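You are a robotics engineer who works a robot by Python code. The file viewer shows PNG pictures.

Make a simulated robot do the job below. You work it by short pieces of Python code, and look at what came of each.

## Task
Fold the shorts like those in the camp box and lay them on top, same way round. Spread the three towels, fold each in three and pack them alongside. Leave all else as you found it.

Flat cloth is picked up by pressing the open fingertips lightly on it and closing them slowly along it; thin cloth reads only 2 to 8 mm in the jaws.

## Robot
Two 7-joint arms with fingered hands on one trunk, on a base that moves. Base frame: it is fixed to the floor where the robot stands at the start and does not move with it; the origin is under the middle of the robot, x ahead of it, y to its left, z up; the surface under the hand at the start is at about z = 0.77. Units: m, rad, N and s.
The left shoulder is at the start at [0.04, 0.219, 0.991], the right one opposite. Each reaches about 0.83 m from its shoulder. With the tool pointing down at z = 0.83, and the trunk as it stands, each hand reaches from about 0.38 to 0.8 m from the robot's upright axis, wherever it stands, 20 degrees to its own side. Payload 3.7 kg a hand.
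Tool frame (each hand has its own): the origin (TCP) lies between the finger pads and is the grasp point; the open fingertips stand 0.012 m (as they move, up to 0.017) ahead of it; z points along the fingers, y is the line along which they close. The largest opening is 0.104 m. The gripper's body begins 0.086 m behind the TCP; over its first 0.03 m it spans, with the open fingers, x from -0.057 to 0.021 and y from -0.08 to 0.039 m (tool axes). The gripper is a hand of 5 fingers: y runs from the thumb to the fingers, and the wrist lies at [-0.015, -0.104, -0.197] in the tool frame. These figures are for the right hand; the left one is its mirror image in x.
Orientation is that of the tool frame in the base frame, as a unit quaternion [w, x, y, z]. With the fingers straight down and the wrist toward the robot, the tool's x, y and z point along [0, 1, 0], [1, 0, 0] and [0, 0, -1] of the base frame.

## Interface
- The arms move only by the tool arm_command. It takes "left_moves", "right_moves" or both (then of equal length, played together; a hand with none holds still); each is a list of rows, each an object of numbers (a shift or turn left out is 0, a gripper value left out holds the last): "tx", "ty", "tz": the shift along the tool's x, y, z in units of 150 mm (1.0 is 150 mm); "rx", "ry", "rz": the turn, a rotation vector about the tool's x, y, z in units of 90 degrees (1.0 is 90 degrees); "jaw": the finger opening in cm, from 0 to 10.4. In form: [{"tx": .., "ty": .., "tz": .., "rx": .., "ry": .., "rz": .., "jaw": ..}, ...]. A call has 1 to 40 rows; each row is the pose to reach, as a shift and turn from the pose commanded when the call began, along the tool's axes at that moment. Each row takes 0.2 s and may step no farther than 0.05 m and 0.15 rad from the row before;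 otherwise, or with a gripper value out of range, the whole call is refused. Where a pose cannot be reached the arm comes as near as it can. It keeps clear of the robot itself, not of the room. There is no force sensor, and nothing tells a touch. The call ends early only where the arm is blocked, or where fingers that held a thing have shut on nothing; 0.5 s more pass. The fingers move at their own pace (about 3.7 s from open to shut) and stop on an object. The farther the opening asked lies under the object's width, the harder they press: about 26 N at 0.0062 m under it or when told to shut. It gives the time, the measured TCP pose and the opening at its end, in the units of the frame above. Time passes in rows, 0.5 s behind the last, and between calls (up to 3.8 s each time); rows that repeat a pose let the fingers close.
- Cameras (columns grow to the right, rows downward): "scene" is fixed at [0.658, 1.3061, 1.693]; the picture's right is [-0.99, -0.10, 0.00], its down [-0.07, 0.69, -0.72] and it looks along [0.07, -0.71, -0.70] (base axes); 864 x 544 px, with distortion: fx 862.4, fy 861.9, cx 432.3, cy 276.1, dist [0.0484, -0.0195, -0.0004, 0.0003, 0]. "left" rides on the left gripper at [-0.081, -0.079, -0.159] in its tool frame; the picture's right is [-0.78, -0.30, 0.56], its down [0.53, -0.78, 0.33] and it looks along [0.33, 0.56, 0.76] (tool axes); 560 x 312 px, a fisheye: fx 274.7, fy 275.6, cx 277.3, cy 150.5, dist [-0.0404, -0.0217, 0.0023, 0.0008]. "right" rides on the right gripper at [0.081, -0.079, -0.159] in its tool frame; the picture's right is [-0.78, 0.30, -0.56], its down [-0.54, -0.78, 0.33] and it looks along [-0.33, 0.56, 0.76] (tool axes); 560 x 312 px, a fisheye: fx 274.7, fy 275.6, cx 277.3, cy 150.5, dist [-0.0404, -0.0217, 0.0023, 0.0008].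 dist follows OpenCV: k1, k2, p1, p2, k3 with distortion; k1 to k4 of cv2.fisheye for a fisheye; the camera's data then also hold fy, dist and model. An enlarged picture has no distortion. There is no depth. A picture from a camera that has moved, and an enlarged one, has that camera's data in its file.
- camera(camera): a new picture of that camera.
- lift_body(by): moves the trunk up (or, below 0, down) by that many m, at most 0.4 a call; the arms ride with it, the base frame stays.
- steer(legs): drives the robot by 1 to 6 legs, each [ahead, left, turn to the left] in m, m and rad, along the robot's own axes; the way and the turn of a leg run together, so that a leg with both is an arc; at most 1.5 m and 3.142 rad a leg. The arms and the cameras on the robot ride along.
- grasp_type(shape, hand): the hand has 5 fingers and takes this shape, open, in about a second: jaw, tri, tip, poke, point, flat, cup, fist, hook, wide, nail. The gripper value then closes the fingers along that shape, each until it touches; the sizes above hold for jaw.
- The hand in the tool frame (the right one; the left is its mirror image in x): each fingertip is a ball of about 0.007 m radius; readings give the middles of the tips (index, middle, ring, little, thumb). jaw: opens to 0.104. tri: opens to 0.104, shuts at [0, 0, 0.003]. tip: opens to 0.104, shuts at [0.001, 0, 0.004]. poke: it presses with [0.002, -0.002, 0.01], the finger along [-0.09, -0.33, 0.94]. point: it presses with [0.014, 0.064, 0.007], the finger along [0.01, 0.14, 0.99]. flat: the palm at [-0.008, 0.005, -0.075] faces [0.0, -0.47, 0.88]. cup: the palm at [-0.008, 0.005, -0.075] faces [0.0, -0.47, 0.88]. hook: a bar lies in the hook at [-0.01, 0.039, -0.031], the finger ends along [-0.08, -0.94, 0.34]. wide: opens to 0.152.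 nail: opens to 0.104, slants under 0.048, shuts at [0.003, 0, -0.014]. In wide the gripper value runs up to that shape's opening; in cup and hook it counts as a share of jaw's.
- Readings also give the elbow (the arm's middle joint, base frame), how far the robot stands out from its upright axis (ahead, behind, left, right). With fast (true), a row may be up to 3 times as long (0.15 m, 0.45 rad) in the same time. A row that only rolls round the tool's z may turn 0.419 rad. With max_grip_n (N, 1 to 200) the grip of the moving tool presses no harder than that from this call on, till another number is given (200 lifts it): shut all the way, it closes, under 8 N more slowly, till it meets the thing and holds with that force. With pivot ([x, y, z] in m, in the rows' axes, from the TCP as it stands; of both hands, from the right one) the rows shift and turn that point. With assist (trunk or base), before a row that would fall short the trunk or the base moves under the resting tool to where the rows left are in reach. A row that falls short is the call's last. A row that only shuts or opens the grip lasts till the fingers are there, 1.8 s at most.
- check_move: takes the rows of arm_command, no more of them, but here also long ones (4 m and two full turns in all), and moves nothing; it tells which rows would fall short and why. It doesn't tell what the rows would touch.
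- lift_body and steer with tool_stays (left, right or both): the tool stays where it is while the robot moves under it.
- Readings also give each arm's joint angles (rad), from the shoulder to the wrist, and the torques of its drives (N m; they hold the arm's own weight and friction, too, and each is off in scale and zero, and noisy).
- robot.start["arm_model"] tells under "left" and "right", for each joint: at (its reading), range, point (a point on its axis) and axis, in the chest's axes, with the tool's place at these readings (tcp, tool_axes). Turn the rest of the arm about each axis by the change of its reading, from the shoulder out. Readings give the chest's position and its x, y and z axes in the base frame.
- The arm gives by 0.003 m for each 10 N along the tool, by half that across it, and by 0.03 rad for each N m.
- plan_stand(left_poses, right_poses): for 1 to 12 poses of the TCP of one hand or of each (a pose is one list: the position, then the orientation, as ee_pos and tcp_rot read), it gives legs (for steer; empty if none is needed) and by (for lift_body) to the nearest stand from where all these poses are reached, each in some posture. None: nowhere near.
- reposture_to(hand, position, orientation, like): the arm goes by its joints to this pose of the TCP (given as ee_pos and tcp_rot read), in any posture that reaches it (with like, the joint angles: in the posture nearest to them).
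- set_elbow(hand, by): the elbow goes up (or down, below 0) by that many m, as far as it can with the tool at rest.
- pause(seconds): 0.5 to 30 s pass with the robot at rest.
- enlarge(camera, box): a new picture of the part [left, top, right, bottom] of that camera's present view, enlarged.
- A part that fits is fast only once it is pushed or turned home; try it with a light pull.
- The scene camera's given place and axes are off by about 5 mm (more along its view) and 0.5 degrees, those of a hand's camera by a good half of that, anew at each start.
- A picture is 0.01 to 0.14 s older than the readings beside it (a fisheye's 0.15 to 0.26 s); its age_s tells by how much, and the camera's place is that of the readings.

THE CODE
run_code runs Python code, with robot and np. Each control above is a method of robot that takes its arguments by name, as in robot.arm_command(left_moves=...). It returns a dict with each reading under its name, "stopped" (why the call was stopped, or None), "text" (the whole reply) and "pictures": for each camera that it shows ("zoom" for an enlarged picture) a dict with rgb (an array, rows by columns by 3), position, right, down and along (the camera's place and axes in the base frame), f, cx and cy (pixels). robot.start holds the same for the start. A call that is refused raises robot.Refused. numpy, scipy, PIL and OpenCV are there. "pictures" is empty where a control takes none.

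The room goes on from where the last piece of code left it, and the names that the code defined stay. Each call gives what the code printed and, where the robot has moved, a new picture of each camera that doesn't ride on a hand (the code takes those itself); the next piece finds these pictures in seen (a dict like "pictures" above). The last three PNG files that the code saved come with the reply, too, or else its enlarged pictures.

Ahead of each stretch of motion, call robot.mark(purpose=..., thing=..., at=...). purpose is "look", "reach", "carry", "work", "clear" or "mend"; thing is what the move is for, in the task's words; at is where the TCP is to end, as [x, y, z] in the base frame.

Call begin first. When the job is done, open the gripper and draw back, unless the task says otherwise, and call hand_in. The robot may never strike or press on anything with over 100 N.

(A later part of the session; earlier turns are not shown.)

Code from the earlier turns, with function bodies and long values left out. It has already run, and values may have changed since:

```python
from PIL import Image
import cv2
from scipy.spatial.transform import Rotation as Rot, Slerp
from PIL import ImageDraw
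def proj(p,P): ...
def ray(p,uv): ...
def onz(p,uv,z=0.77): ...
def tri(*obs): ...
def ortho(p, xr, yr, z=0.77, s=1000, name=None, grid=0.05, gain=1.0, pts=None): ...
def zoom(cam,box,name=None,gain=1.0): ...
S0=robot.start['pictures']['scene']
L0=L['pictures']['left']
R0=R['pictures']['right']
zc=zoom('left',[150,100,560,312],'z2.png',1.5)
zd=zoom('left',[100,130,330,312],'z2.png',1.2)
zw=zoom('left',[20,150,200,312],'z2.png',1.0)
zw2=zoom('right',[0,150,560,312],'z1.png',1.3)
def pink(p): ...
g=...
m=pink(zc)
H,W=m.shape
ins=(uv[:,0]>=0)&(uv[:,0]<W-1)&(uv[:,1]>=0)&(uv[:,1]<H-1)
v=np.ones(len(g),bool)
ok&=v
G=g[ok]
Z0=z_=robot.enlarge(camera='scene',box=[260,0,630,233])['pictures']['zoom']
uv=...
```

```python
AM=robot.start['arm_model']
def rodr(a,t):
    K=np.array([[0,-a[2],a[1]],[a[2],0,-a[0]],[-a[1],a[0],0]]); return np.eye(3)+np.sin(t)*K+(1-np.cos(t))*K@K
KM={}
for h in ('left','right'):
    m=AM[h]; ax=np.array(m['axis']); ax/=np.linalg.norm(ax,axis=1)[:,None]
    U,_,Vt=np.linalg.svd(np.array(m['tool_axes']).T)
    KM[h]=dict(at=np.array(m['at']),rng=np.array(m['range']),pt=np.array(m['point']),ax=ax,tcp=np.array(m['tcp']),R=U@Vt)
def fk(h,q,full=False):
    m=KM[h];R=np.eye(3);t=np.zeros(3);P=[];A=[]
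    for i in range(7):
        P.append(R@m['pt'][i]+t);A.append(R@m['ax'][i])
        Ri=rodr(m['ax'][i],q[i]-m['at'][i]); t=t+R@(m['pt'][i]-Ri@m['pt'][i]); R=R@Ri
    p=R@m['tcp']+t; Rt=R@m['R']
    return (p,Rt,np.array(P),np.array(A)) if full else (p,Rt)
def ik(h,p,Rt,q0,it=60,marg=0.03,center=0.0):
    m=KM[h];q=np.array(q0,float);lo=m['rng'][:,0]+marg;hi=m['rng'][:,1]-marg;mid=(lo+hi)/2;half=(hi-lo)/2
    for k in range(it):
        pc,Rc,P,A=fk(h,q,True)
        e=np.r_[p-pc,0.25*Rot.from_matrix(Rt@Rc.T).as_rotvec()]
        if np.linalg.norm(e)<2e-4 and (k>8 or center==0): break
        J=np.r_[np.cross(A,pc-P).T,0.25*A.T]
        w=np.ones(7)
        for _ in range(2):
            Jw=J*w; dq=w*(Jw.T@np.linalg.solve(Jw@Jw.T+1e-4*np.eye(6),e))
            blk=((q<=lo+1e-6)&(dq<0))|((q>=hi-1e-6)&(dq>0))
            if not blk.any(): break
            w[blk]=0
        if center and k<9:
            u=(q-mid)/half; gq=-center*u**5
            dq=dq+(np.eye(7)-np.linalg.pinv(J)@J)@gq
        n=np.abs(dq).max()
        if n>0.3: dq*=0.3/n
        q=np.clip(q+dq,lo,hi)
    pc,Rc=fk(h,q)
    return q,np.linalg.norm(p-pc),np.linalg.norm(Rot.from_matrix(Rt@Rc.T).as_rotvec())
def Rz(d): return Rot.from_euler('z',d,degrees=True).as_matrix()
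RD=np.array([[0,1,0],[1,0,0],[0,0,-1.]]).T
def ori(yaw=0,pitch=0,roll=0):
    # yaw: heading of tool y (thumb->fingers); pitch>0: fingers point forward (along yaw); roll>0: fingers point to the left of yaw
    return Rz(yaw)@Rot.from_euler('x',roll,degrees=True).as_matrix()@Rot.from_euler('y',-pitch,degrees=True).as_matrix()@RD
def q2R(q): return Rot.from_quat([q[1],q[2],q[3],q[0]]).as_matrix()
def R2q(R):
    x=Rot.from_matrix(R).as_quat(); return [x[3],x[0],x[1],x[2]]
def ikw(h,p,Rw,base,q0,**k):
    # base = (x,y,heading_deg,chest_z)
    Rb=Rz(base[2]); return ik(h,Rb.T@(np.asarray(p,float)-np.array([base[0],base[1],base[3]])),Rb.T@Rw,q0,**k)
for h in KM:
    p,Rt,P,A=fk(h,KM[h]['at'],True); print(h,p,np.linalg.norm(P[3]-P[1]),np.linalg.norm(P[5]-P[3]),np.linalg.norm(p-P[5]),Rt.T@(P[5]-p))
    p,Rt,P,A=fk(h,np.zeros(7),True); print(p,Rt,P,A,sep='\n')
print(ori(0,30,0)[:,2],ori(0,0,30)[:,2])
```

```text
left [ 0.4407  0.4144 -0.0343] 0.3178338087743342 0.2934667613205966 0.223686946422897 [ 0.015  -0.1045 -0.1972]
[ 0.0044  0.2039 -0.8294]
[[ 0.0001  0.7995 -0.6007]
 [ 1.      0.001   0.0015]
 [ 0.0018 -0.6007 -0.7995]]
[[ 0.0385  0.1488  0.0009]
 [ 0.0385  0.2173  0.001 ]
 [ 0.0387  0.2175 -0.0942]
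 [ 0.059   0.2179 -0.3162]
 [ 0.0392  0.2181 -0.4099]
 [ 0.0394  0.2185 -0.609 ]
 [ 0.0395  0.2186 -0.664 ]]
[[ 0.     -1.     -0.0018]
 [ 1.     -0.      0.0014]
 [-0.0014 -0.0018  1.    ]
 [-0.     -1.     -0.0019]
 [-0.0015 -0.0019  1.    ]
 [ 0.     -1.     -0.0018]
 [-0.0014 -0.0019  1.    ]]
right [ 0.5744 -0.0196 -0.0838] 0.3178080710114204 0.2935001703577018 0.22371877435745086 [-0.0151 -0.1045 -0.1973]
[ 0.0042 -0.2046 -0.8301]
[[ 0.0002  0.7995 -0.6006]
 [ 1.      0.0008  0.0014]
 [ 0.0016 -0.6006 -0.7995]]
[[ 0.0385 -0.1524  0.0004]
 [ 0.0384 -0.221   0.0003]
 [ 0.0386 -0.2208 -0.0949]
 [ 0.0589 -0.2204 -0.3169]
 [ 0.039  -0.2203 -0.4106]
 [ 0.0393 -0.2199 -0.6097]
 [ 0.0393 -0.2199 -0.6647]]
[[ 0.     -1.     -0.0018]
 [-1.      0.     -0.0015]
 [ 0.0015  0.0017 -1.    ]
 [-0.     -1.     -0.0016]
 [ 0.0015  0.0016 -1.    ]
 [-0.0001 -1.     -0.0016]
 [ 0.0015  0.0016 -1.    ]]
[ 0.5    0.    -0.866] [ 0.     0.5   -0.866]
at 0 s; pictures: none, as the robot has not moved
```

```python
qL=np.array(robot.start['left_joint angles']);qR=np.array(robot.start['right_joint angles'])
def test(h,base,poses,q):
    for n,p,Rw in poses:
        q,e,a=ikw(h,p,Rw,base,q,center=0.1,it=150)
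        _,_,P,_=fk(h,q,True); el=Rz(base[2])@P[3]+[base[0],base[1],base[3]]
        print(h[0],n,'err %.3f %.2f'%(e,a),np.round(q,2),'elbow',np.round(el,2))
    return q
B1=(0.04,0.80,-8,1.09)
a=test('left',B1,[('grasp',(0.77,1.04,0.785),ori(-11)),('pull',(0.52,1.06,0.81),ori(-11)),('apex',(0.70,1.02,1.0),ori(-11))],qL)
b=test('right',B1,[('grasp',(0.56,0.60,0.785),ori(-11)),('pull',(0.31,0.62,0.81),ori(-11)),('mid',(0.40,0.6,1.0),ori(-11)),('apex',(0.61,0.56,1.1),ori(-11))],qR)
B2=(0.24,0.76,0,1.09)
a=test('left',B2,[('apex',(0.70,1.02,1.0),ori(-11)),('end',(0.90,0.98,0.80),ori(-11))],a)
b=test('right',B2,[('apex',(0.61,0.56,1.1),ori(-11)),('end',(0.91,0.50,0.80),ori(-11))],b)
B3=(0.26,0.47,28,1.09)
a=test('left',B3,[('mid',(0.7,0.8,0.95),ori(40)),('pick',(0.68,0.73,0.785),ori(79)),('up',(0.68,0.73,1.1),ori(79))],a)
b=test('right',B3,[('mid',(0.85,0.55,0.95),ori(40)),('pick',(0.90,0.69,0.785),ori(79)),('up',(0.90,0.69,1.1),ori(79))],b)
B4=(0.26,0.47,-18,1.09)
for X in (0.90,0.93,0.95):
  a=test('left',B4,[('over%.2f'%X,(X,0.09,1.1),ori(-30,55))],a)
  b=test('right',B4,[('over%.2f'%X,(X,-0.13,1.1),ori(-20,55))],b)
a=test('left',B4,[('down',(0.73,0.09,0.84),ori(-20,10))],a)
b=test('right',B4,[('down',(0.73,-0.13,0.84),ori(-15,10))],b)
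```

```text
l grasp err 0.000 0.00 [ 1.07  0.52 -0.71  0.81  0.85 -1.01  0.02] elbow [0.38 1.12 0.97]
l pull err 0.000 0.00 [ 0.39  1.25 -0.53  2.12  0.85 -1.12  0.72] elbow [0.21 1.3  1.  ]
l apex err 0.000 0.00 [ 1.3   0.7  -0.7   1.33  0.93 -1.55  0.29] elbow [0.38 1.17 1.04]
r grasp err 0.000 0.00 [ 1.27  0.63 -1.52  1.75 -2.46  1.27 -1.84] elbow [0.28 0.37 1.01]
r pull err 0.037 0.10 [ 1.5   0.66 -1.93  2.48 -2.43  1.64 -1.18] elbow [0.28 0.36 1.07]
r mid err 0.000 0.00 [ 2.    0.86 -1.58  2.36 -1.8   1.58 -1.6 ] elbow [0.22 0.32 1.18]
r apex err 0.000 0.00 [ 2.01  0.54 -1.6   1.35 -1.73  1.43 -2.27] elbow [0.28 0.4  1.21]
l apex err 0.000 0.00 [ 1.14  1.02 -0.63  2.07  1.2  -1.66  0.62] elbow [0.45 1.24 1.03]
l end err 0.000 0.00 [ 1.05  0.53 -0.89  1.17  0.84 -1.1   0.28] elbow [0.53 1.12 0.96]
r apex err 0.000 0.00 [ 2.28  0.95 -1.53  2.22 -1.51  1.73 -1.72] elbow [0.43 0.29 1.22]
r end err 0.000 0.00 [ 1.53  0.59 -1.83  1.14 -2.04  0.87 -2.14] elbow [0.55 0.38 1.07]
l mid err 0.000 0.00 [ 1.28  0.37 -1.    1.73  0.67 -1.87  1.16] elbow [0.4  0.9  1.01]
l pick err 0.000 0.00 [ 1.27  0.15 -1.55  1.53  0.76 -1.94  2.18] elbow [0.45 0.85 1.  ]
l up err 0.000 0.00 [ 2.2   0.1  -1.76  1.36  1.63 -1.9   1.99] elbow [0.41 0.81 1.28]
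r mid err 0.000 0.00 [ 1.82  0.87 -1.73  1.74 -1.83  1.08 -2.39] elbow [0.69 0.19 1.14]
r pick err 0.088 0.38 [ 1.64  0.54 -2.01  1.18 -1.71  0.5  -2.97] elbow [0.72 0.29 1.1 ]
r up err 0.055 0.45 [ 1.71  0.54 -1.18  1.16 -1.74  1.28 -2.97] elbow [0.71 0.29 1.14]
l over0.90 err 0.000 0.00 [ 1.83 -0.23 -1.97  0.84  0.29 -0.79  1.82] elbow [0.62 0.49 1.16]
r over0.90 err 0.000 0.00 [ 1.4   0.7  -1.03  0.97 -2.69  0.32 -2.41] elbow [ 0.41 -0.01  1.06]
l over0.93 err 0.000 0.00 [ 1.72 -0.26 -1.81  0.63  0.2  -0.66  1.68] elbow [0.62 0.48 1.13]
r over0.93 err 0.000 0.00 [ 1.49  0.59 -1.17  0.74 -2.62  0.21 -2.42] elbow [0.44 0.01 1.08]
l over0.95 err 0.000 0.00 [ 1.67 -0.33 -1.69  0.41  0.15 -0.53  1.59] elbow [0.6  0.46 1.12]
r over0.95 err 0.000 0.00 [ 1.59  0.49 -1.41  0.52 -2.43  0.09 -2.43] elbow [0.46 0.03 1.1 ]
l down err 0.004 0.01 [ 1.38 -0.37 -1.57  0.9   0.58 -1.28  1.39] elbow [0.59 0.45 1.04]
r down err 0.000 0.00 [ 1.47  1.06 -1.66  1.26 -1.77  0.58 -2.86] elbow [ 0.31 -0.06  1.07]
at 0 s; pictures: none, as the robot has not moved
```

```python
ST=dict(robot.start)
CMD={h:[np.array(ST[h+'_ee_pos']),q2R(ST[h+'_tcp_rot']),10.4] for h in ('left','right')}
def meas(h): return np.array(ST[h+'_ee_pos']),q2R(ST[h+'_tcp_rot'])
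def ypr(R):
    M=R@RD.T; y,r,p=Rot.from_matrix(M).as_euler('ZXY',degrees=True); return np.round([y,-p,r],1)
def upd(r,sync=()):
    ST.update({k:v for k,v in r.items() if k!='pictures'})
    for h in sync: CMD[h][0],CMD[h][1]=meas(h)
def base(): 
    b=ST['robot x, y, heading']; return (ST['chest position'][0],ST['chest position'][1],np.degrees(b[2]),ST['chest position'][2])
def show():
    print('t',ST['clock'],'stopped',ST['stopped'],'base',np.round(base(),3),'out',ST['stands out'])
    for h in ('left','right'):
        p,R=meas(h); print(h[0],p,ypr(R),'w',ST[h+'_width'],'d',np.round((p-CMD[h][0])*1000,1),'q',np.round(ST[h+'_joint angles'],2),'elb',np.round(ST[h+'_elbow'],2))
def leg_to(x,y,hd,frm=None):
    b=frm or ST['robot x, y, heading']; dth=np.radians(hd)-b[2]
    d=Rz(-np.degrees(b[2]+dth/2))@np.array([x-b[0],y-b[1],0]); k=1 if abs(dth)<1e-4 else (dth/2)/np.sin(dth/2)
    return [float(d[0]*k),float(d[1]*k),float(dth)]
def drive(*wps,stays=None):
    legs=[];frm=None
    for w in wps:
        legs.append(leg_to(*w,frm=frm)); frm=[w[0],w[1],np.radians(w[2])]
    r=robot.steer(legs=legs,**({'tool_stays':stays} if stays else {})); upd(r,('left','right')); return r
robot.mark(purpose='reach',thing='shorts',at=[0.56,0.60,0.79])
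r=robot.lift_body(by=0.10); upd(r,('left','right')); print(r['text'][:300])
r=drive((0.0,0.82,-12)); print(r['text']); show()
L1=robot.camera(camera='left')['pictures']['left'];R1=robot.camera(camera='right')['pictures']['right']
Image.fromarray(np.vstack([L1['rgb'],R1['rgb']])).resize((840,936),Image.LANCZOS).save('lr.png')
ortho(L1,(0.4,1.35),(0.4,1.3),name='o1.png',s=900)
```

```text
clock: 1.8
left_ee_pos: [0.4438, 0.4181, 1.0516]
left_tcp_rot: [-0.004, 0.705, 0.71, 0.0]
left_width: 0.1037
left_shape: jaw
left_fingertips: [[-0.0067, 0.0576, 0.0028], [0.0112, 0.0593, 0.0039], [0.0281, 0.0591, -0.0001], [0.0431, 0.0564, -0.0194], [-0.0004, -0.0587, 0.0018]]
left_joint angles: [1.
clock: 7.2
left_ee_pos: [0.5149, 1.1489, 1.0524]
left_tcp_rot: [-0.003, 0.773, 0.635, 0.001]
left_width: 0.1037
left_shape: jaw
left_fingertips: [[-0.0067, 0.0576, 0.0028], [0.0112, 0.0593, 0.0039], [0.0281, 0.0591, -0.0001], [0.0431, 0.0564, -0.0194], [-0.0004, -0.0587, 0.0018]]
left_joint angles: [1.049, 1.265, -0.354, 1.857, 1.309, -1.717, 0.382]
left_joint torques: [9.21, 5.5, 5.45, 0.36, -0.27, 0.67, 0.02]
left_elbow: [0.2361, 1.3091, 1.057]
right_ee_pos: [0.5591, 0.6965, 1.0042]
right_tcp_rot: [0.0, 0.778, 0.628, -0.001]
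right_width: 0.1037
right_shape: jaw
right_fingertips: [[0.0062, 0.0578, 0.0036], [-0.0107, 0.0585, 0.0042], [-0.0281, 0.0584, -0.0003], [-0.0434, 0.0571, -0.0193], [0.0009, -0.0591, 0.0015]]
right_joint angles: [1.606, 0.262, -1.255, 1.452, -2.173, 1.625, -2.053]
right_joint torques: [14.37, 1.57, 8.27, 1.57, -0.8, -0.35, 0.25]
right_elbow: [0.284, 0.4798, 1.109]
trunk travel left (down, up): [-0.329, 0.143]
robot x, y, heading: [-0.0041, 0.8284, -0.2]
stands out: [0.65, 0.38, 0.59, 0.35]
chest position: [-0.0013, 0.8298, 1.091]
chest axes: [[0.9796, -0.201, -0.0018], [0.201, 0.9796, -0.0022], [0.0022, 0.0017, 1.0]]
t 7.2 stopped None base [ -0.001   0.83  -11.459   1.091] out [0.65, 0.38, 0.59, 0.35]
l [0.5149 1.1489 1.0524] [-11.2  -0.2   0.3] w 0.1037 d [0. 0. 0.] q [ 1.05  1.26 -0.35  1.86  1.31 -1.72  0.38] elb [0.24 1.31 1.06]
r [0.5591 0.6965 1.0042] [-12.2  -0.1  -0.1] w 0.1037 d [0. 0. 0.] q [ 1.61  0.26 -1.25  1.45 -2.17  1.62 -2.05] elb [0.28 0.48 1.11]
at 7 s; pictures: scene, lr.png, o1.png
```

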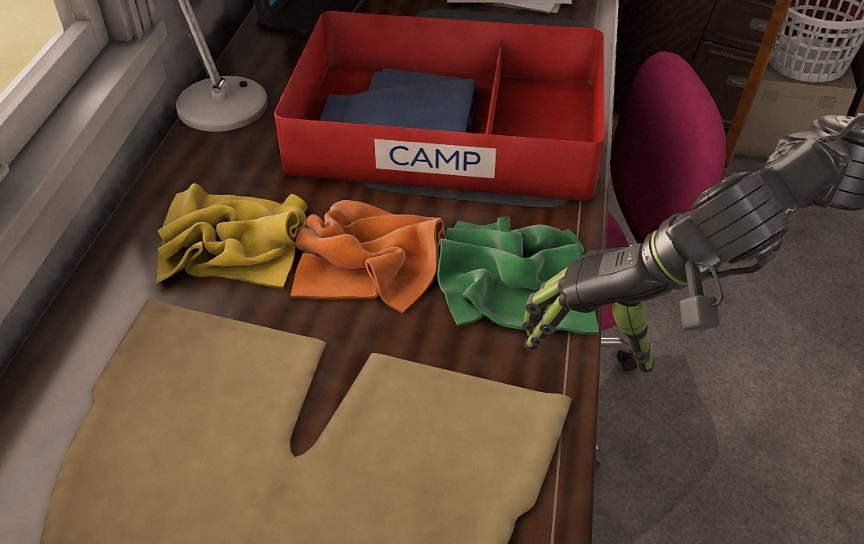

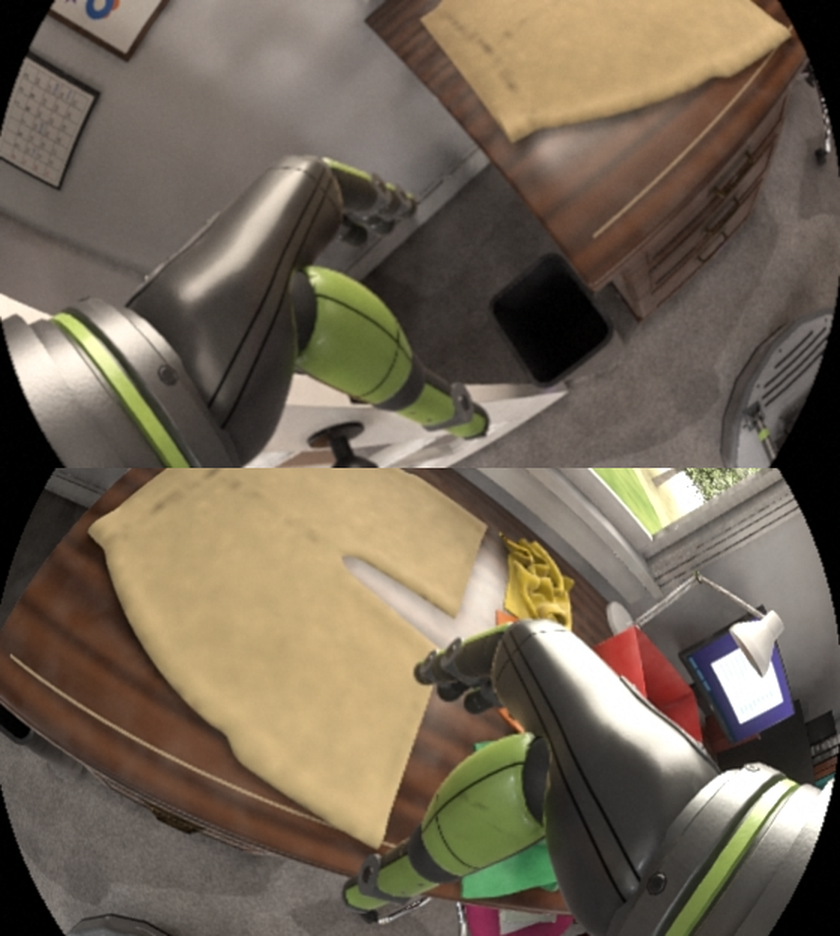

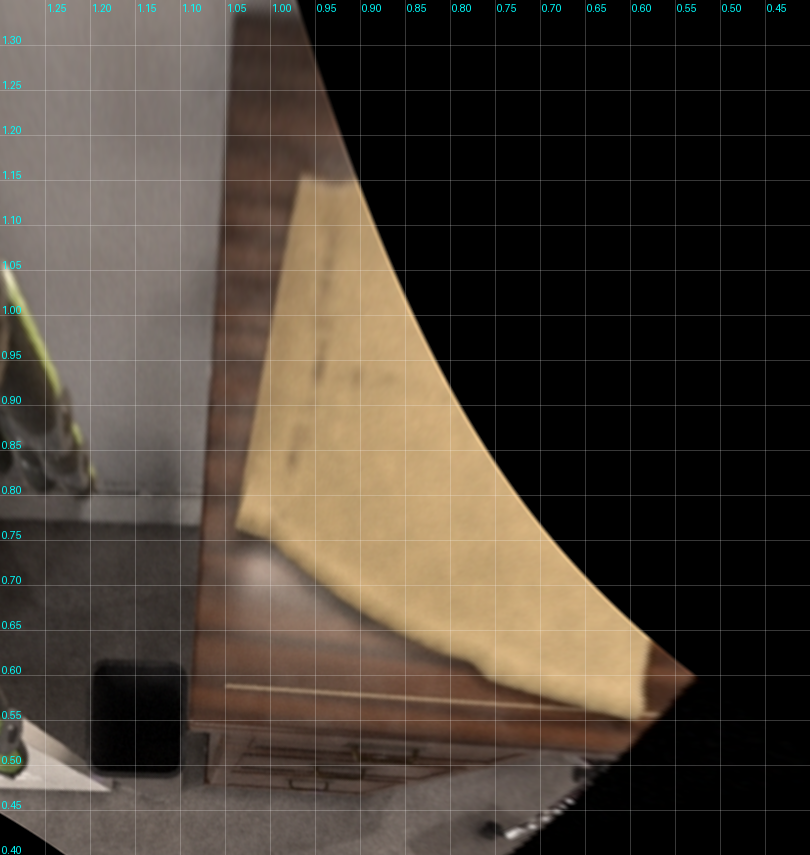

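```python
a=zoom('left',[310,50,390,130],gain=1.0); b=zoom('right',[215,190,295,270],gain=1.0)
Image.fromarray(np.hstack([a['rgb'],b['rgb']])).save('z1.png')
c=zoom('left',[100,150,400,312],gain=1.0); d=zoom('right',[20,0,140,110])
Image.fromarray(np.hstack([c['rgb'],d['rgb']])).save('z2.png')
ortho(R1,(0.45,1.25),(0.35,1.15),z=0.775,name='o1.png',s=1100)
ZA,ZB,ZD=a,b,d
```

```text
at 7 s; pictures: z1.png, z2.png, o1.png
```

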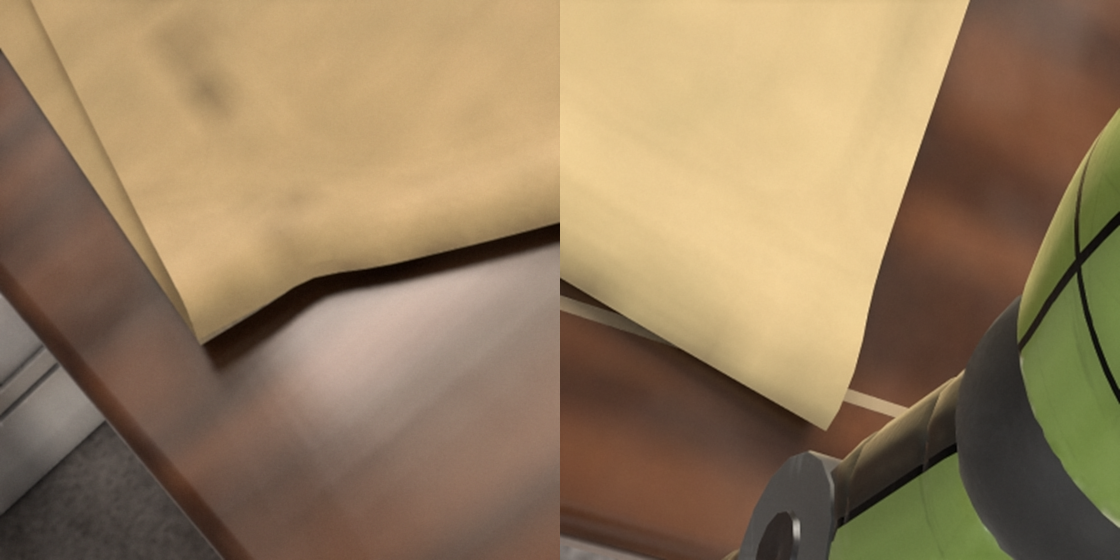

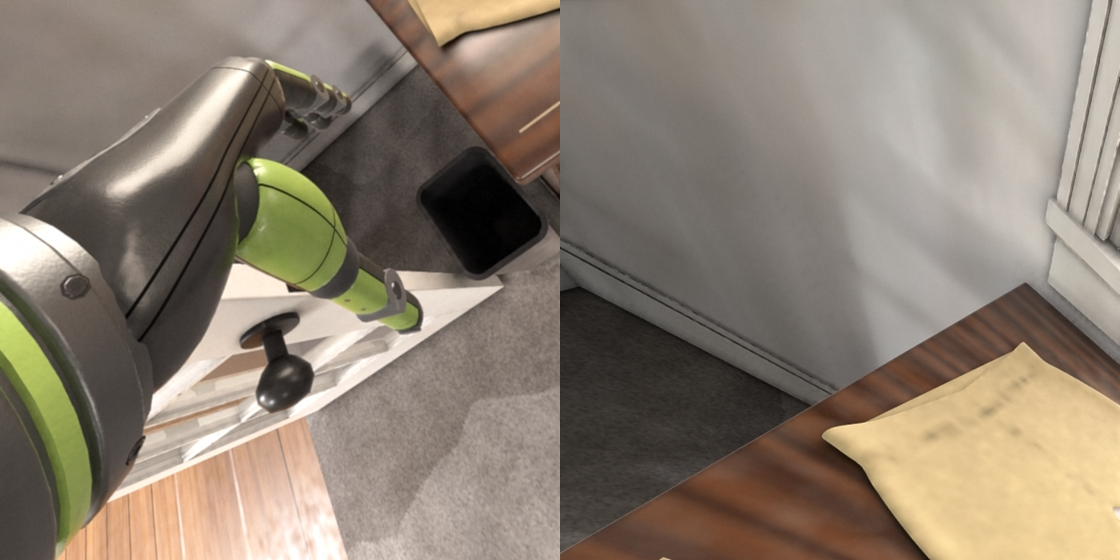

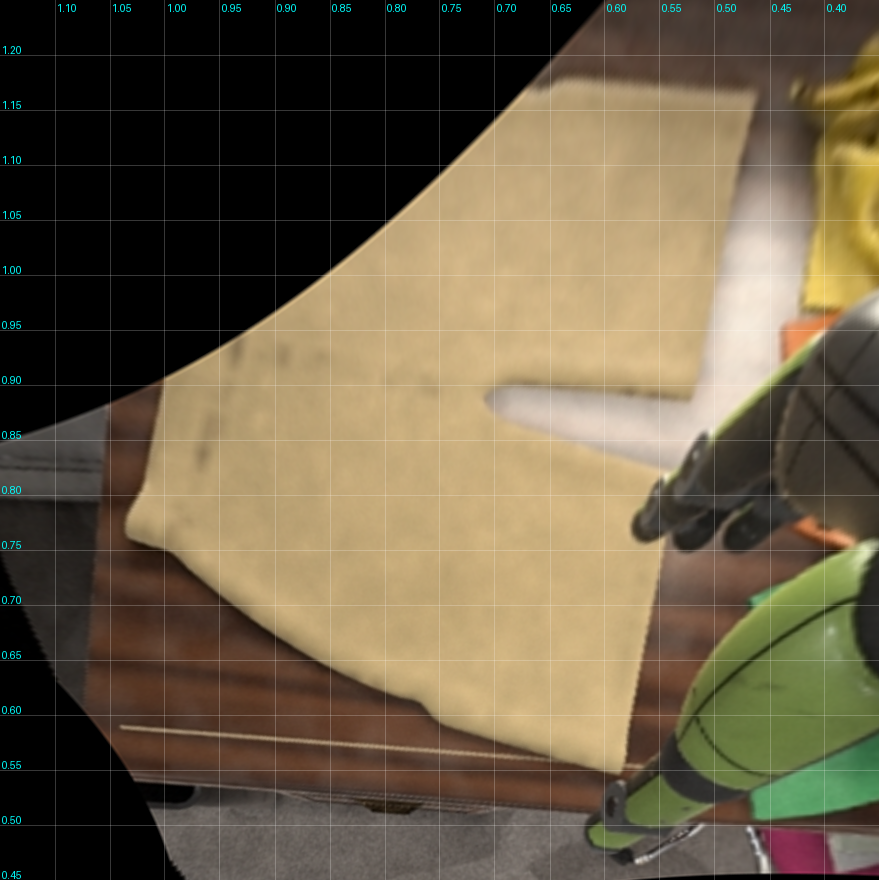

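```python
S1=seen['scene']
print('waist near',tri((ZA,(201,344)),(ZD,(822-560,435))))
print('waist far',tri((L1,(421/1.5,19/1.5)),(ZD,(1023-560,342))))
print('hem near',tri((S1,(572,398)),(ZB,(827-560,430))), tri((L1,(791/1.5,32/1.5)),(ZB,(827-560,430))))
print('crotch',tri((S1,(296,456)),(R1,(342/1.5,(558-468)/1.5))))
print('far hem',tri((S1,(149,298)),(R1,(488/1.5,(525-468)/1.5))))
print('far inner',tri((S1,(326,341)),(R1,(458/1.5,(616-468)/1.5))))
print('desk far-left',tri((L1,(365/1.5,20/1.5)),(ZD,(1025-560,283))))
print('line end',tri((L1,(595/1.5,236/1.5)),(R1,(11/1.5,(655-468)/1.5))))
print('door foot',onz(c,(503,287),0.0),onz(c,(110,497),0.0),onz(c,(310,410),0.0))
print('knob',tri((c,(285,382)),(zd,(262,366))), [onz(c,(285,382),z) for z in (0.9,1.0)])
print('pedestal',onz(L1,(641/1.5,320/1.5),0.0),onz(L1,(762/1.5,190/1.5),0.0))
e=zoom('left',[390,60,560,230],'z1.png',1.6)
```

```text
waist near (array([0.7664, 1.0388, 0.7659]), [0.0027, 0.0027])
waist far (array([1.1664, 0.9615, 0.7601]), [0.0009, 0.0009])
hem near (array([0.5453, 0.5852, 0.7769]), [0.0013, 0.0013]) (array([0.5488, 0.582 , 0.7668]), [0.0034, 0.0034])
crotch (array([0.8917, 0.707 , 0.7699]), [0.001, 0.001])
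far hem (array([1.1652, 0.4611, 0.7768]), [0.0002, 0.0002])
far inner (array([0.8897, 0.5184, 0.7784]), [0.001, 0.001])
desk far-left (array([1.3934, 1.0337, 0.7399]), [0.0007, 0.0007])
line end (array([0.5914, 1.0469, 0.7602]), [0.0014, 0.0014])
door foot [0.5513 1.3384 0.    ] [0.7852 3.3925 0.    ] [0.5906 2.1468 0.    ]
knob (array([ 0.9696,  3.1162, -0.9635]), [0.0267, 0.0267]) [array([0.4972, 1.3751, 0.9   ]), array([0.4733, 1.2815, 1.    ])]
pedestal [0.576  1.0444 0.    ] [0.5572 0.4728 0.    ]
at 7 s; pictures: z1.png
```

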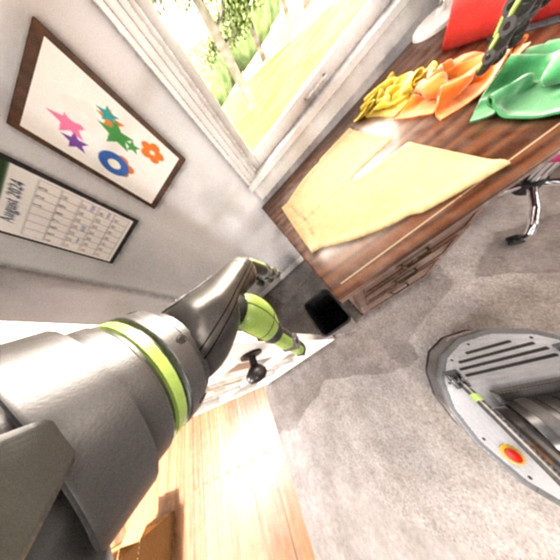

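```python
qR=np.array(ST['right_joint angles']);qL=np.array(ST['left_joint angles'])
qn=np.array([0.9,0.9,-0.7,1.8,0.9,-1.3,0.6])
B1=base()
b=test('right',B1,[('pre',(0.58,0.608,0.92),ori(-11))],qn); qpre=b.copy()
b=test('right',B1,[('grasp',(0.58,0.608,0.785),ori(-11)),('pull',(0.33,0.62,0.81),ori(-11)),('mid',(0.40,0.6,1.0),ori(-11)),('apex',(0.61,0.56,1.1),ori(-11))],b)
a=test('left',B1,[('grasp',(0.779,1.003,0.785),ori(-11)),('pull',(0.53,1.02,0.81),ori(-11)),('apex',(0.70,0.99,1.0),ori(-11))],qL)
B2=(0.24,0.72,0,1.09)
a=test('left',B2,[('apex',(0.70,0.99,1.0),ori(-11)),('end',(0.90,0.95,0.80),ori(-11))],a)
b=test('right',B2,[('apex',(0.61,0.56,1.1),ori(-11)),('end',(0.91,0.50,0.80),ori(-11))],b)
b=test('right',B3,[('mid',(0.85,0.55,0.95),ori(40)),('pick',(0.90,0.69,0.785),ori(79)),('up',(0.90,0.69,1.1),ori(79))],b)
b=test('right',B4,[('over',(0.95,-0.13,1.1),ori(-20,55)),('down',(0.73,-0.13,0.84),ori(-15,10))],b)
```

```text
r pre err 0.000 0.00 [ 1.24  0.37 -0.96  1.45  0.69 -1.55  0.8 ] elbow [0.26 0.45 1.  ]
r grasp err 0.000 0.00 [ 1.03  0.38 -1.07  1.39  0.55 -1.29  0.86] elbow [0.23 0.45 0.95]
r pull err 0.000 0.00 [ 0.79  0.79 -1.12  2.44  0.46 -1.73  1.3 ] elbow [0.12 0.36 0.93]
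r mid err 0.000 0.00 [ 1.42  0.72 -0.99  2.17  1.08 -1.86  1.19] elbow [0.2  0.36 1.06]
r apex err 0.000 0.00 [ 1.74  0.32 -1.1   1.01  1.04 -1.57  0.57] elbow [0.27 0.46 1.15]
l grasp err 0.000 0.00 [ 1.28  0.29 -0.71  0.28  0.83 -0.85 -0.12] elbow [0.39 1.05 1.02]
l pull err 0.000 0.00 [ 0.58  1.02 -0.63  2.01  0.74 -1.29  0.74] elbow [0.24 1.27 0.95]
l apex err 0.000 0.00 [ 1.37  0.59 -0.75  1.17  0.86 -1.51  0.31] elbow [0.38 1.14 1.05]
l apex err 0.000 0.00 [ 1.11  1.04 -0.61  2.06  1.21 -1.65  0.59] elbow [0.44 1.21 1.03]
l end err 0.000 0.00 [ 1.04  0.54 -0.87  1.16  0.84 -1.1   0.25] elbow [0.53 1.09 0.96]
r apex err 0.000 0.00 [ 2.06  0.79 -1.29  2.2   1.57 -1.89  1.54] elbow [0.48 0.29 1.21]
r end err 0.000 0.00 [ 1.41  0.54 -1.6   1.15  0.95 -1.01  1.01] elbow [0.56 0.35 1.04]
r mid err 0.000 0.00 [ 1.64  0.87 -1.48  1.74  1.23 -1.2   0.71] elbow [0.7  0.19 1.11]
r pick err 0.000 0.00 [ 1.32  0.29 -1.39  0.7   1.7  -0.91 -0.63] elbow [0.7  0.37 1.02]
r up err 0.001 0.00 [ 1.9   0.02 -1.28  0.13  1.76 -1.45 -0.72] elbow [0.66 0.44 1.2 ]
r over err 0.010 0.01 [ 1.61  0.27 -0.78  0.06  2.05 -0.21 -1.26] elbow [0.5  0.09 1.12]
r down err 0.058 0.19 [ 1.43  0.5  -1.06  0.06  1.63 -0.98 -0.72] elbow [0.46 0.03 1.06]
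at 7 s; pictures: none, as the robot has not moved
```

```python
from scipy.interpolate import PchipInterpolator, CubicSpline
def _curve(h,wps,smooth):
    P=[CMD[h][0]]+[np.asarray(w[0],float) for w in wps]; Rs=[CMD[h][1]]
    for w in wps: Rs.append(w[1] if len(w)>1 and w[1] is not None else Rs[-1])
    return np.array(P),Rot.from_matrix(np.array(Rs))
def plan(left=None,right=None,v=0.045,w=0.13,ease=2,nmin=1,smooth=True):
    """waypoints (pos,R,jaw); returns per-hand list of (pos,R,jaw) rows; jaw of a waypoint is commanded from the start of its segment"""
    W={h:x for h,x in (('left',left),('right',right)) if x}
    n=len(next(iter(W.values()))); C={h:_curve(h,W[h],smooth) for h in W}
    vv=np.broadcast_to(v,n)
    seg=np.array([max(max(np.linalg.norm(C[h][0][i+1]-C[h][0][i])/vv[i],(C[h][1][i+1]*C[h][1][i].inv()).magnitude()/w,1e-3) for h in W) for i in range(n)])
    T=np.r_[0,np.cumsum(seg)]
    N=max(int(np.ceil(T[-1]+0.8*ease)),nmin)
    while True:
        sp=np.ones(N)
        for k in range(min(ease,N//2)): sp[k]=sp[-1-k]=(k+1)/(ease+1)
        t=np.minimum(np.cumsum(sp)/sp.sum()*T[-1],T[-1]); out={};ok=True
        for h in W:
            P=PchipInterpolator(T,C[h][0])(t) if smooth and n>1 else np.stack([np.interp(t,T,C[h][0][:,k]) for k in range(3)],-1)
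            Rr=Slerp(T,C[h][1])(t); jw=[CMD[h][2]]
            for x in W[h]: jw.append(x[2] if len(x)>2 and x[2] is not None else jw[-1])
            J=[jw[min(np.searchsorted(T,tt-1e-9),n)] for tt in t]
            out[h]=[(P[i],Rr[i].as_matrix(),J[i]) for i in range(N)]
            pp=np.vstack([CMD[h][0],P]); 
            if np.linalg.norm(np.diff(pp,axis=0),axis=1).max()>0.0492: ok=False
            ra=Rot.concatenate([Rot.from_matrix(CMD[h][1]),Rr])
            if (ra[1:]*ra[:-1].inv()).magnitude().max()>0.146: ok=False
        if ok: return out
        N+=1
def rows_of(h,seq):
    p0,R0,_=CMD[h]; out=[]
    for p,R,j in seq:
        t=R0.T@(p-p0)/0.15; r=Rot.from_matrix(R0.T@R).as_rotvec()/(np.pi/2)
        out.append(dict(tx=float(t[0]),ty=float(t[1]),tz=float(t[2]),rx=float(r[0]),ry=float(r[1]),rz=float(r[2]),jaw=float(j)))
    return out
def check(pl):
    r=robot.check_move(**{h+'_moves':rows_of(h,s) for h,s in pl.items()}); print('CHECK',r['text'][:900]); return r
def run(pl,quiet=False,**kw):
    n=len(next(iter(pl.values())))
    for i in range(0,n,40):
        part={h:s[i:i+40] for h,s in pl.items()}
        r=robot.arm_command(**{h+'_moves':rows_of(h,s) for h,s in part.items()},**kw); upd(r)
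        for h,s in part.items(): CMD[h]=[np.array(s[-1][0]),s[-1][1],s[-1][2]]
        if r['stopped']:
            print('STOPPED',r['stopped'],r['text'][:400]); upd(r,list(part)); break
    if not quiet: show()
    return r
def cat(*pls):
    return {h:sum((p[h] for p in pls),[]) for h in pls[0]}
def cams(name='lr.png'):
    a=robot.camera(camera='left')['pictures']['left'];b=robot.camera(camera='right')['pictures']['right']
    if name: Image.fromarray(np.vstack([a['rgb'],b['rgb']])).resize((896,998),Image.LANCZOS).save(name)
    return a,b
robot.mark(purpose='reach',thing='shorts',at=[0.58,0.608,0.79])
r=robot.reposture_to(hand='right',position=[0.58,0.608,0.93],orientation=R2q(ori(-11)),like=[float(x) for x in qpre]); upd(r)
CMD['right'][0]=np.array([0.58,0.608,0.93]);CMD['right'][1]=ori(-11); show()
pl=plan(left=[((0.72,1.03,0.92),ori(-11),5.0),((0.779,1.003,0.82),ori(-11),5.0)],right=[((0.58,0.608,0.86),ori(-11),5.0),((0.58,0.608,0.82),ori(-11),5.0)])
print(len(pl['left'])); check(pl)
```

```text
t 12.8 stopped None base [ -0.001   0.829 -11.459   1.091] out [0.69, 0.38, 0.59, 0.39]
l [0.5148 1.1484 1.0526] [-11.2  -0.2   0.3] w 0.1037 d [-0.1 -0.5  0.2] q [ 1.05  1.26 -0.35  1.86  1.31 -1.72  0.38] elb [0.24 1.31 1.06]
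r [0.5803 0.6081 0.9303] [-11.1   0.   -0.2] w 0.1037 d [0.3 0.1 0.3] q [ 1.24  0.35 -0.92  1.46  0.67 -1.59  0.77] elb [0.26 0.45 1.01]
11
CHECK every row is in reach
left fingertips at the last pose, as now bent (base frame): [[0.834, 0.985, 0.819], [0.838, 1.001, 0.818], [0.842, 1.018, 0.822], [0.842, 1.033, 0.841], [0.72, 1.013, 0.82]]
right fingertips at the last pose, as now bent (base frame): [[0.638, 0.603, 0.817], [0.636, 0.586, 0.816], [0.633, 0.569, 0.82], [0.628, 0.555, 0.839], [0.522, 0.619, 0.818]]
at 13 s; pictures: scene
```

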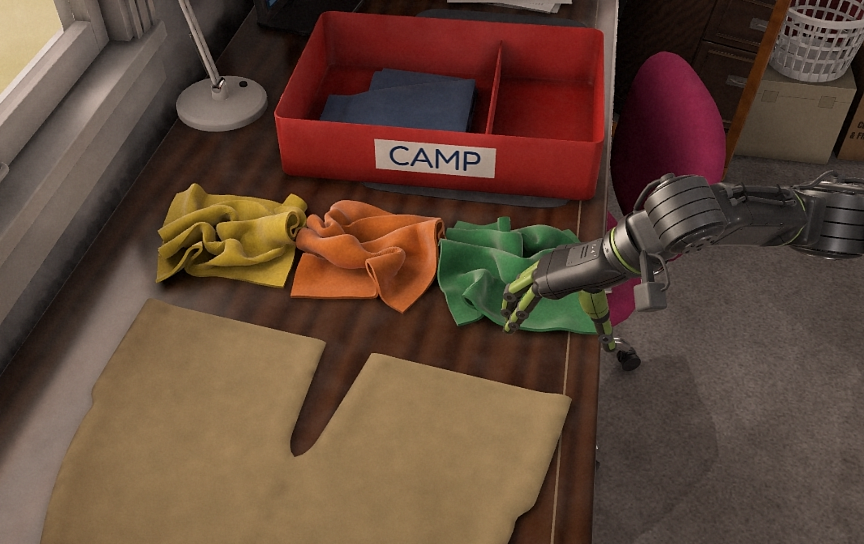

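```python
run(pl)
def tips(h):
    p,R=meas(h); return p+np.array(ST[h+'_fingertips'])@R.T
def mark_img(q,pts,col=(255,0,255)):
    I=Image.fromarray(q['rgb']); D=ImageDraw.Draw(I)
    for u in proj(q,np.array(pts)): D.ellipse([u[0]-3,u[1]-3,u[0]+3,u[1]+3],outline=col)
    return np.array(I)
def handview(zs=0.775,name='hv.png',boxL=(200,80,380,260),boxR=(180,80,360,260),extra=None):
    ims=[];qs=[]
    for h,bx in (('left',boxL),('right',boxR)):
        q=zoom(h,bx); T=tips(h); G=T.copy(); G[:,2]=zs
        im=mark_img(q,T,(0,255,255)); im=mark_img({**q,'rgb':im},G); ims.append(im); qs.append(q)
    Image.fromarray(np.hstack(ims)).save(name); return qs
print(ST['left_fingertips'],ST['right_fingertips']); print(ST['left_joint torques'],ST['right_joint torques'])
HV=handview()
```

```text
t 16.2 stopped None base [ -0.      0.828 -11.459   1.091] out [0.8, 0.38, 0.4, 0.39]
l [0.7781 1.0021 0.8209] [-10.9  -0.2   0.1] w 0.0491 d [-0.9 -0.9  0.9] q [ 1.26  0.37 -0.7   0.52  0.78 -1.   -0.  ] elb [0.38 1.08 1.01]
r [0.5799 0.6076 0.8199] [-11.    0.   -0.3] w 0.0495 d [-0.1 -0.4 -0.1] q [ 1.05  0.36 -0.98  1.44  0.54 -1.4   0.81] elb [0.23 0.46 0.95]
[[-0.0063, 0.0315, 0.0034], [0.0107, 0.0315, 0.0048], [0.0276, 0.0331, 0.0001], [0.0433, 0.0334, -0.0121], [-0.0005, -0.0335, 0.0031]] [[0.0059, 0.0323, 0.0035], [-0.0107, 0.0316, 0.0041], [-0.027, 0.033, -0.0003], [-0.0426, 0.0339, -0.0117], [0.0002, -0.0338, 0.0029]]
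[19.47, 1.8, 2.3, 4.33, 0.07, 0.76, 0.0] [14.11, 1.83, 7.5, 4.52, -0.69, 0.63, 0.27]
at 16 s; pictures: scene, hv.png
```

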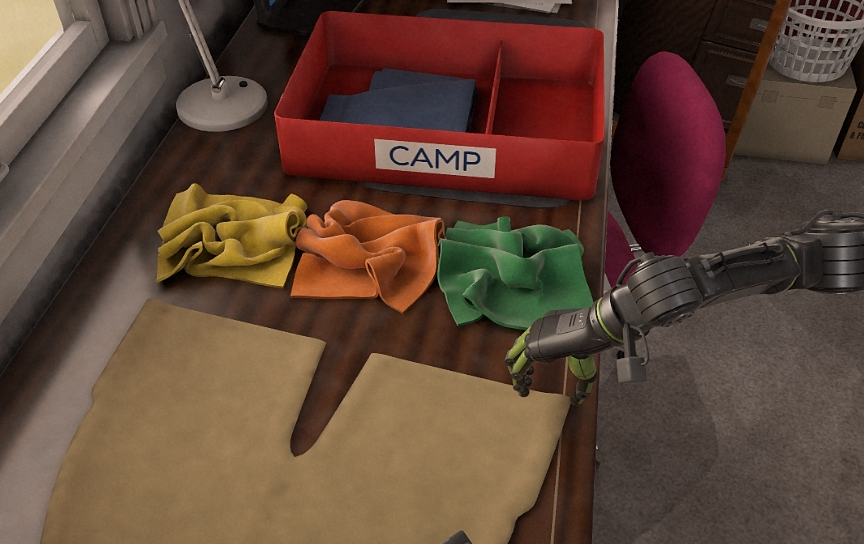

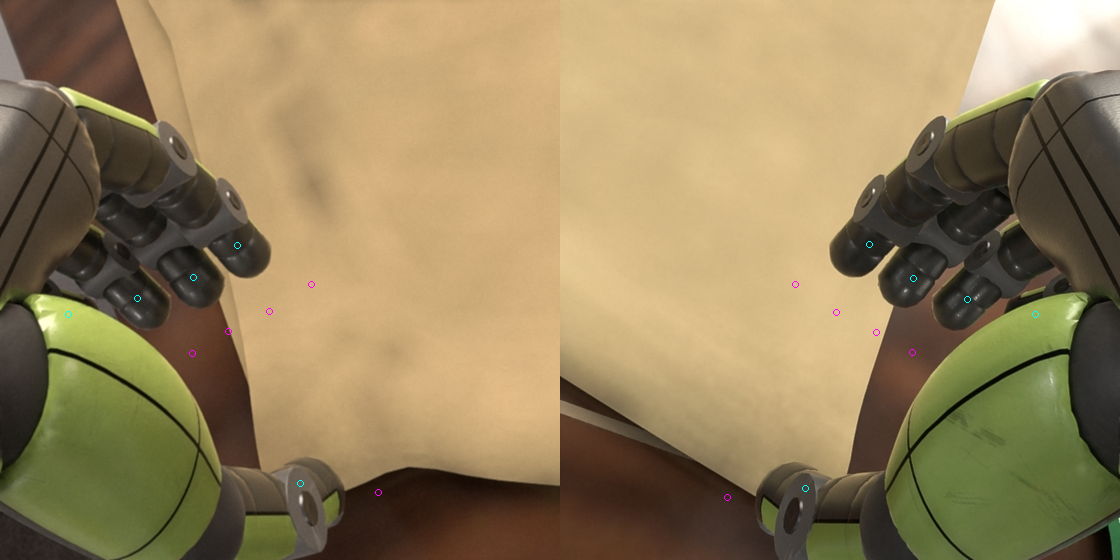

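```python
def force(h):
    q=np.array(ST[h+'_joint angles']); p,R,P,A=fk(h,q,True); return np.cross(A,p-P)
tq0={h:np.array(ST[h+'_joint torques']) for h in CMD}
pl=plan(left=[((0.780,1.002,0.782),ori(-11),5.0)],right=[((0.581,0.609,0.782),ori(-11),5.0)],v=0.015,ease=1)
print(len(pl['left'])); run(pl)
for h in CMD: print(h,np.array(ST[h+'_joint torques'])-tq0[h],force(h)[:,2], ST[h+'_fingertips'])
HV=handview(0.777)
```

```text
4
t 17.5 stopped None base [ -0.001   0.828 -11.459   1.091] out [0.8, 0.38, 0.39, 0.39]
l [0.7793 1.0011 0.7846] [-11.   -0.    0.2] w 0.0488 d [-0.7 -0.9  2.6] q [ 1.25  0.32 -0.69  0.38  0.79 -0.89 -0.08] elb [0.39 1.06 1.01]
r [0.5806 0.6085 0.7823] [-11.    0.   -0.3] w 0.0495 d [-0.4 -0.5  0.3] q [ 1.    0.36 -1.02  1.4   0.51 -1.31  0.83] elb [0.23 0.46 0.94]
left [-1.33 -0.99 -0.98 -0.47 -0.03 -0.19 -0.05] [0.6908 0.0355 0.1187 0.2909 0.0198 0.1045 0.0088] [[-0.0063, 0.0315, 0.0034], [0.0105, 0.0318, 0.0046], [0.0276, 0.0331, 0.0001], [0.0433, 0.0334, -0.0121], [-0.0005, -0.0335, 0.0031]]
right [-0.08 -0.58  0.19 -0.69  0.03 -0.04 -0.02] [ 0.5748 -0.0661  0.2988  0.2192 -0.0658  0.0794  0.009 ] [[0.0059, 0.0323, 0.0035], [-0.0107, 0.0316, 0.0041], [-0.027, 0.033, -0.0003], [-0.0426, 0.0339, -0.0117], [0.0002, -0.0338, 0.0029]]
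at 18 s; pictures: scene, hv.png
```

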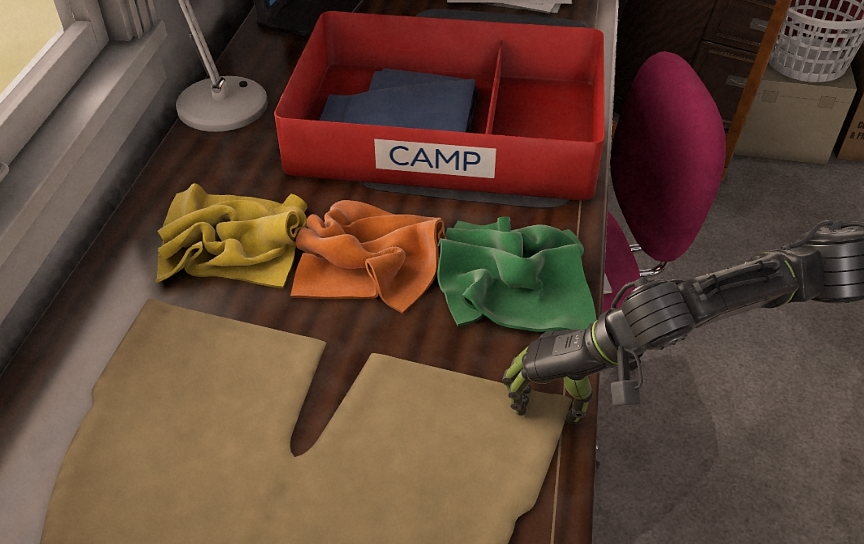

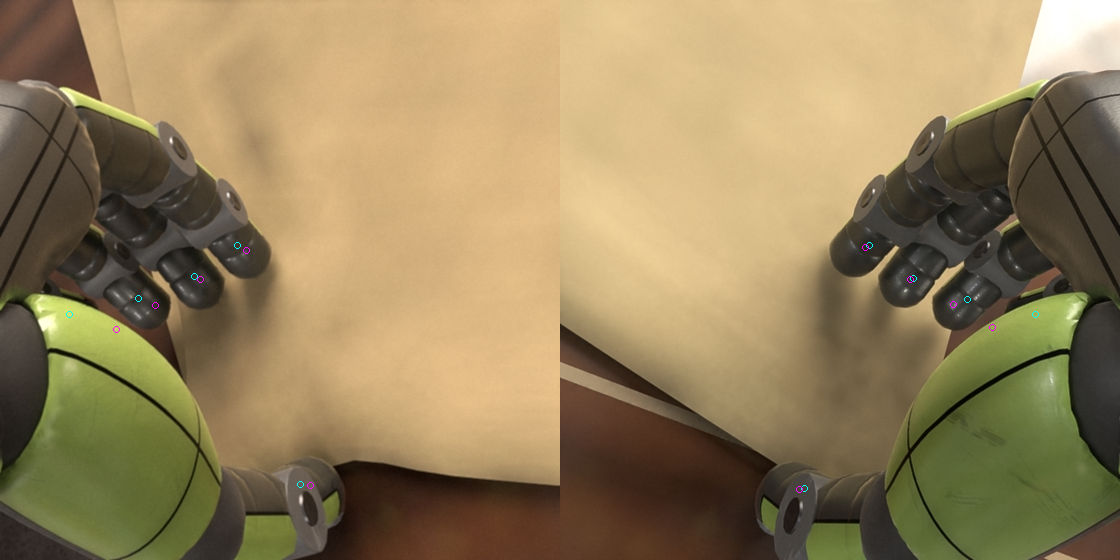

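```python
def hold(h,n,dp=(0,0,0),jaw=None):
    p,R,j=CMD[h]; return [(p+np.array(dp)*(i+1)/n,R,j if jaw is None else jaw) for i in range(n)]
run({'left':hold('left',1,(0,0,-0.0005)),'right':hold('right',1,(0,0,-0.0035))})
for h in CMD: print(h,np.array(ST[h+'_joint torques'])-tq0[h], ST[h+'_fingertips'])
```

```text
t 18.2 stopped None base [ -0.001   0.828 -11.459   1.091] out [0.8, 0.38, 0.38, 0.39]
l [0.7796 1.001  0.7844] [-10.9  -0.    0.2] w 0.0497 d [-0.4 -1.   2.9] q [ 1.25  0.31 -0.69  0.35  0.79 -0.88 -0.08] elb [0.39 1.06 1.01]
r [0.5809 0.6084 0.7808] [-11.    0.4  -0.3] w 0.0495 d [-0.1 -0.6  2.3] q [ 1.    0.36 -1.02  1.39  0.5  -1.31  0.83] elb [0.23 0.46 0.94]
left [-1.58 -1.14 -0.89 -0.67  0.01 -0.16 -0.03] [[-0.0063, 0.0315, 0.0034], [0.0111, 0.0311, 0.004], [0.0276, 0.0331, 0.0001], [0.0433, 0.0334, -0.0121], [-0.0005, -0.0335, 0.0031]]
right [-2.37 -0.19 -1.3  -0.65  0.13 -0.33  0.03] [[0.0059, 0.0323, 0.0035], [-0.0107, 0.0316, 0.0041], [-0.027, 0.033, -0.0003], [-0.0426, 0.0339, -0.0117], [0.0002, -0.0338, 0.0029]]
at 18 s; pictures: scene
```

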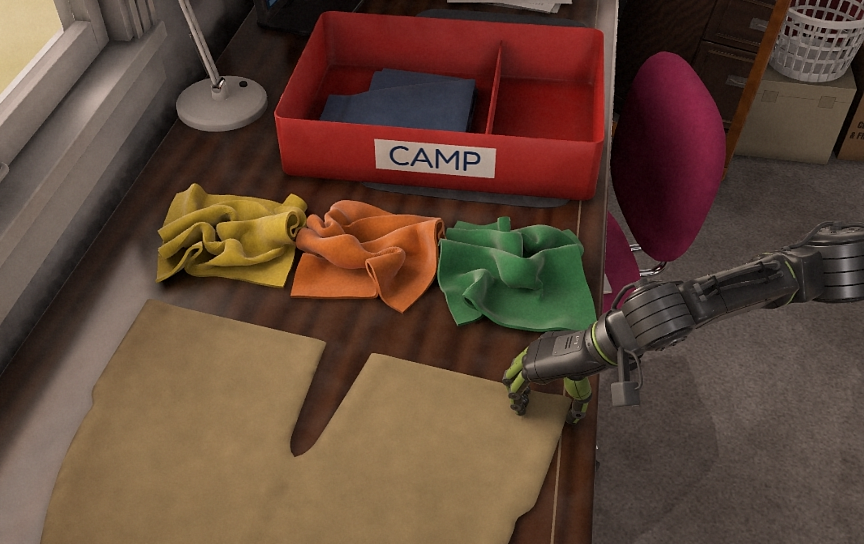

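```python
def jaws(vals,hands=('left','right'),dz=0.0,**kw):
    n=len(vals)
    return run({h:[(CMD[h][0]+np.array([0,0,dz*(i+1)/n]),CMD[h][1],v) for i,v in enumerate(vals)] for h in hands},**kw)
jaws([4.0,3.0,2.0,1.2,0,0])
for h in CMD: print(h,np.array(ST[h+'_joint torques'])-tq0[h], ST[h+'_fingertips'])
HV=handview(0.777)
```

```text
t 20.7 stopped None base [ -0.001   0.828 -11.459   1.091] out [0.79, 0.38, 0.39, 0.39]
l [0.7796 1.0009 0.7847] [-11.1   0.1   0.1] w 0.0095 d [-0.4 -1.1  3.2] q [ 1.25  0.32 -0.69  0.37  0.79 -0.88 -0.08] elb [0.39 1.06 1.01]
r [0.5809 0.6081 0.7809] [-11.    0.2  -0.3] w 0.0 d [-0.1 -0.9  2.4] q [ 1.    0.36 -1.02  1.39  0.5  -1.31  0.83] elb [0.23 0.46 0.94]
left [-2.69  0.09 -1.21 -0.56 -0.11 -0.64  0.  ] [[-0.0068, 0.0147, 0.0038], [0.0108, 0.0124, 0.004], [0.0266, 0.0075, -0.0003], [0.0416, 0.0094, -0.0118], [-0.003, -0.0003, -0.0022]]
right [-2.32 -0.34 -1.66 -0.58  0.46 -0.4  -0.08] [[0.0064, 0.0086, 0.0035], [-0.0114, 0.009, 0.0038], [-0.0266, 0.005, 0.0012], [-0.0424, 0.007, -0.0122], [0.0002, -0.0039, 0.0032]]
at 21 s; pictures: scene, hv.png
```

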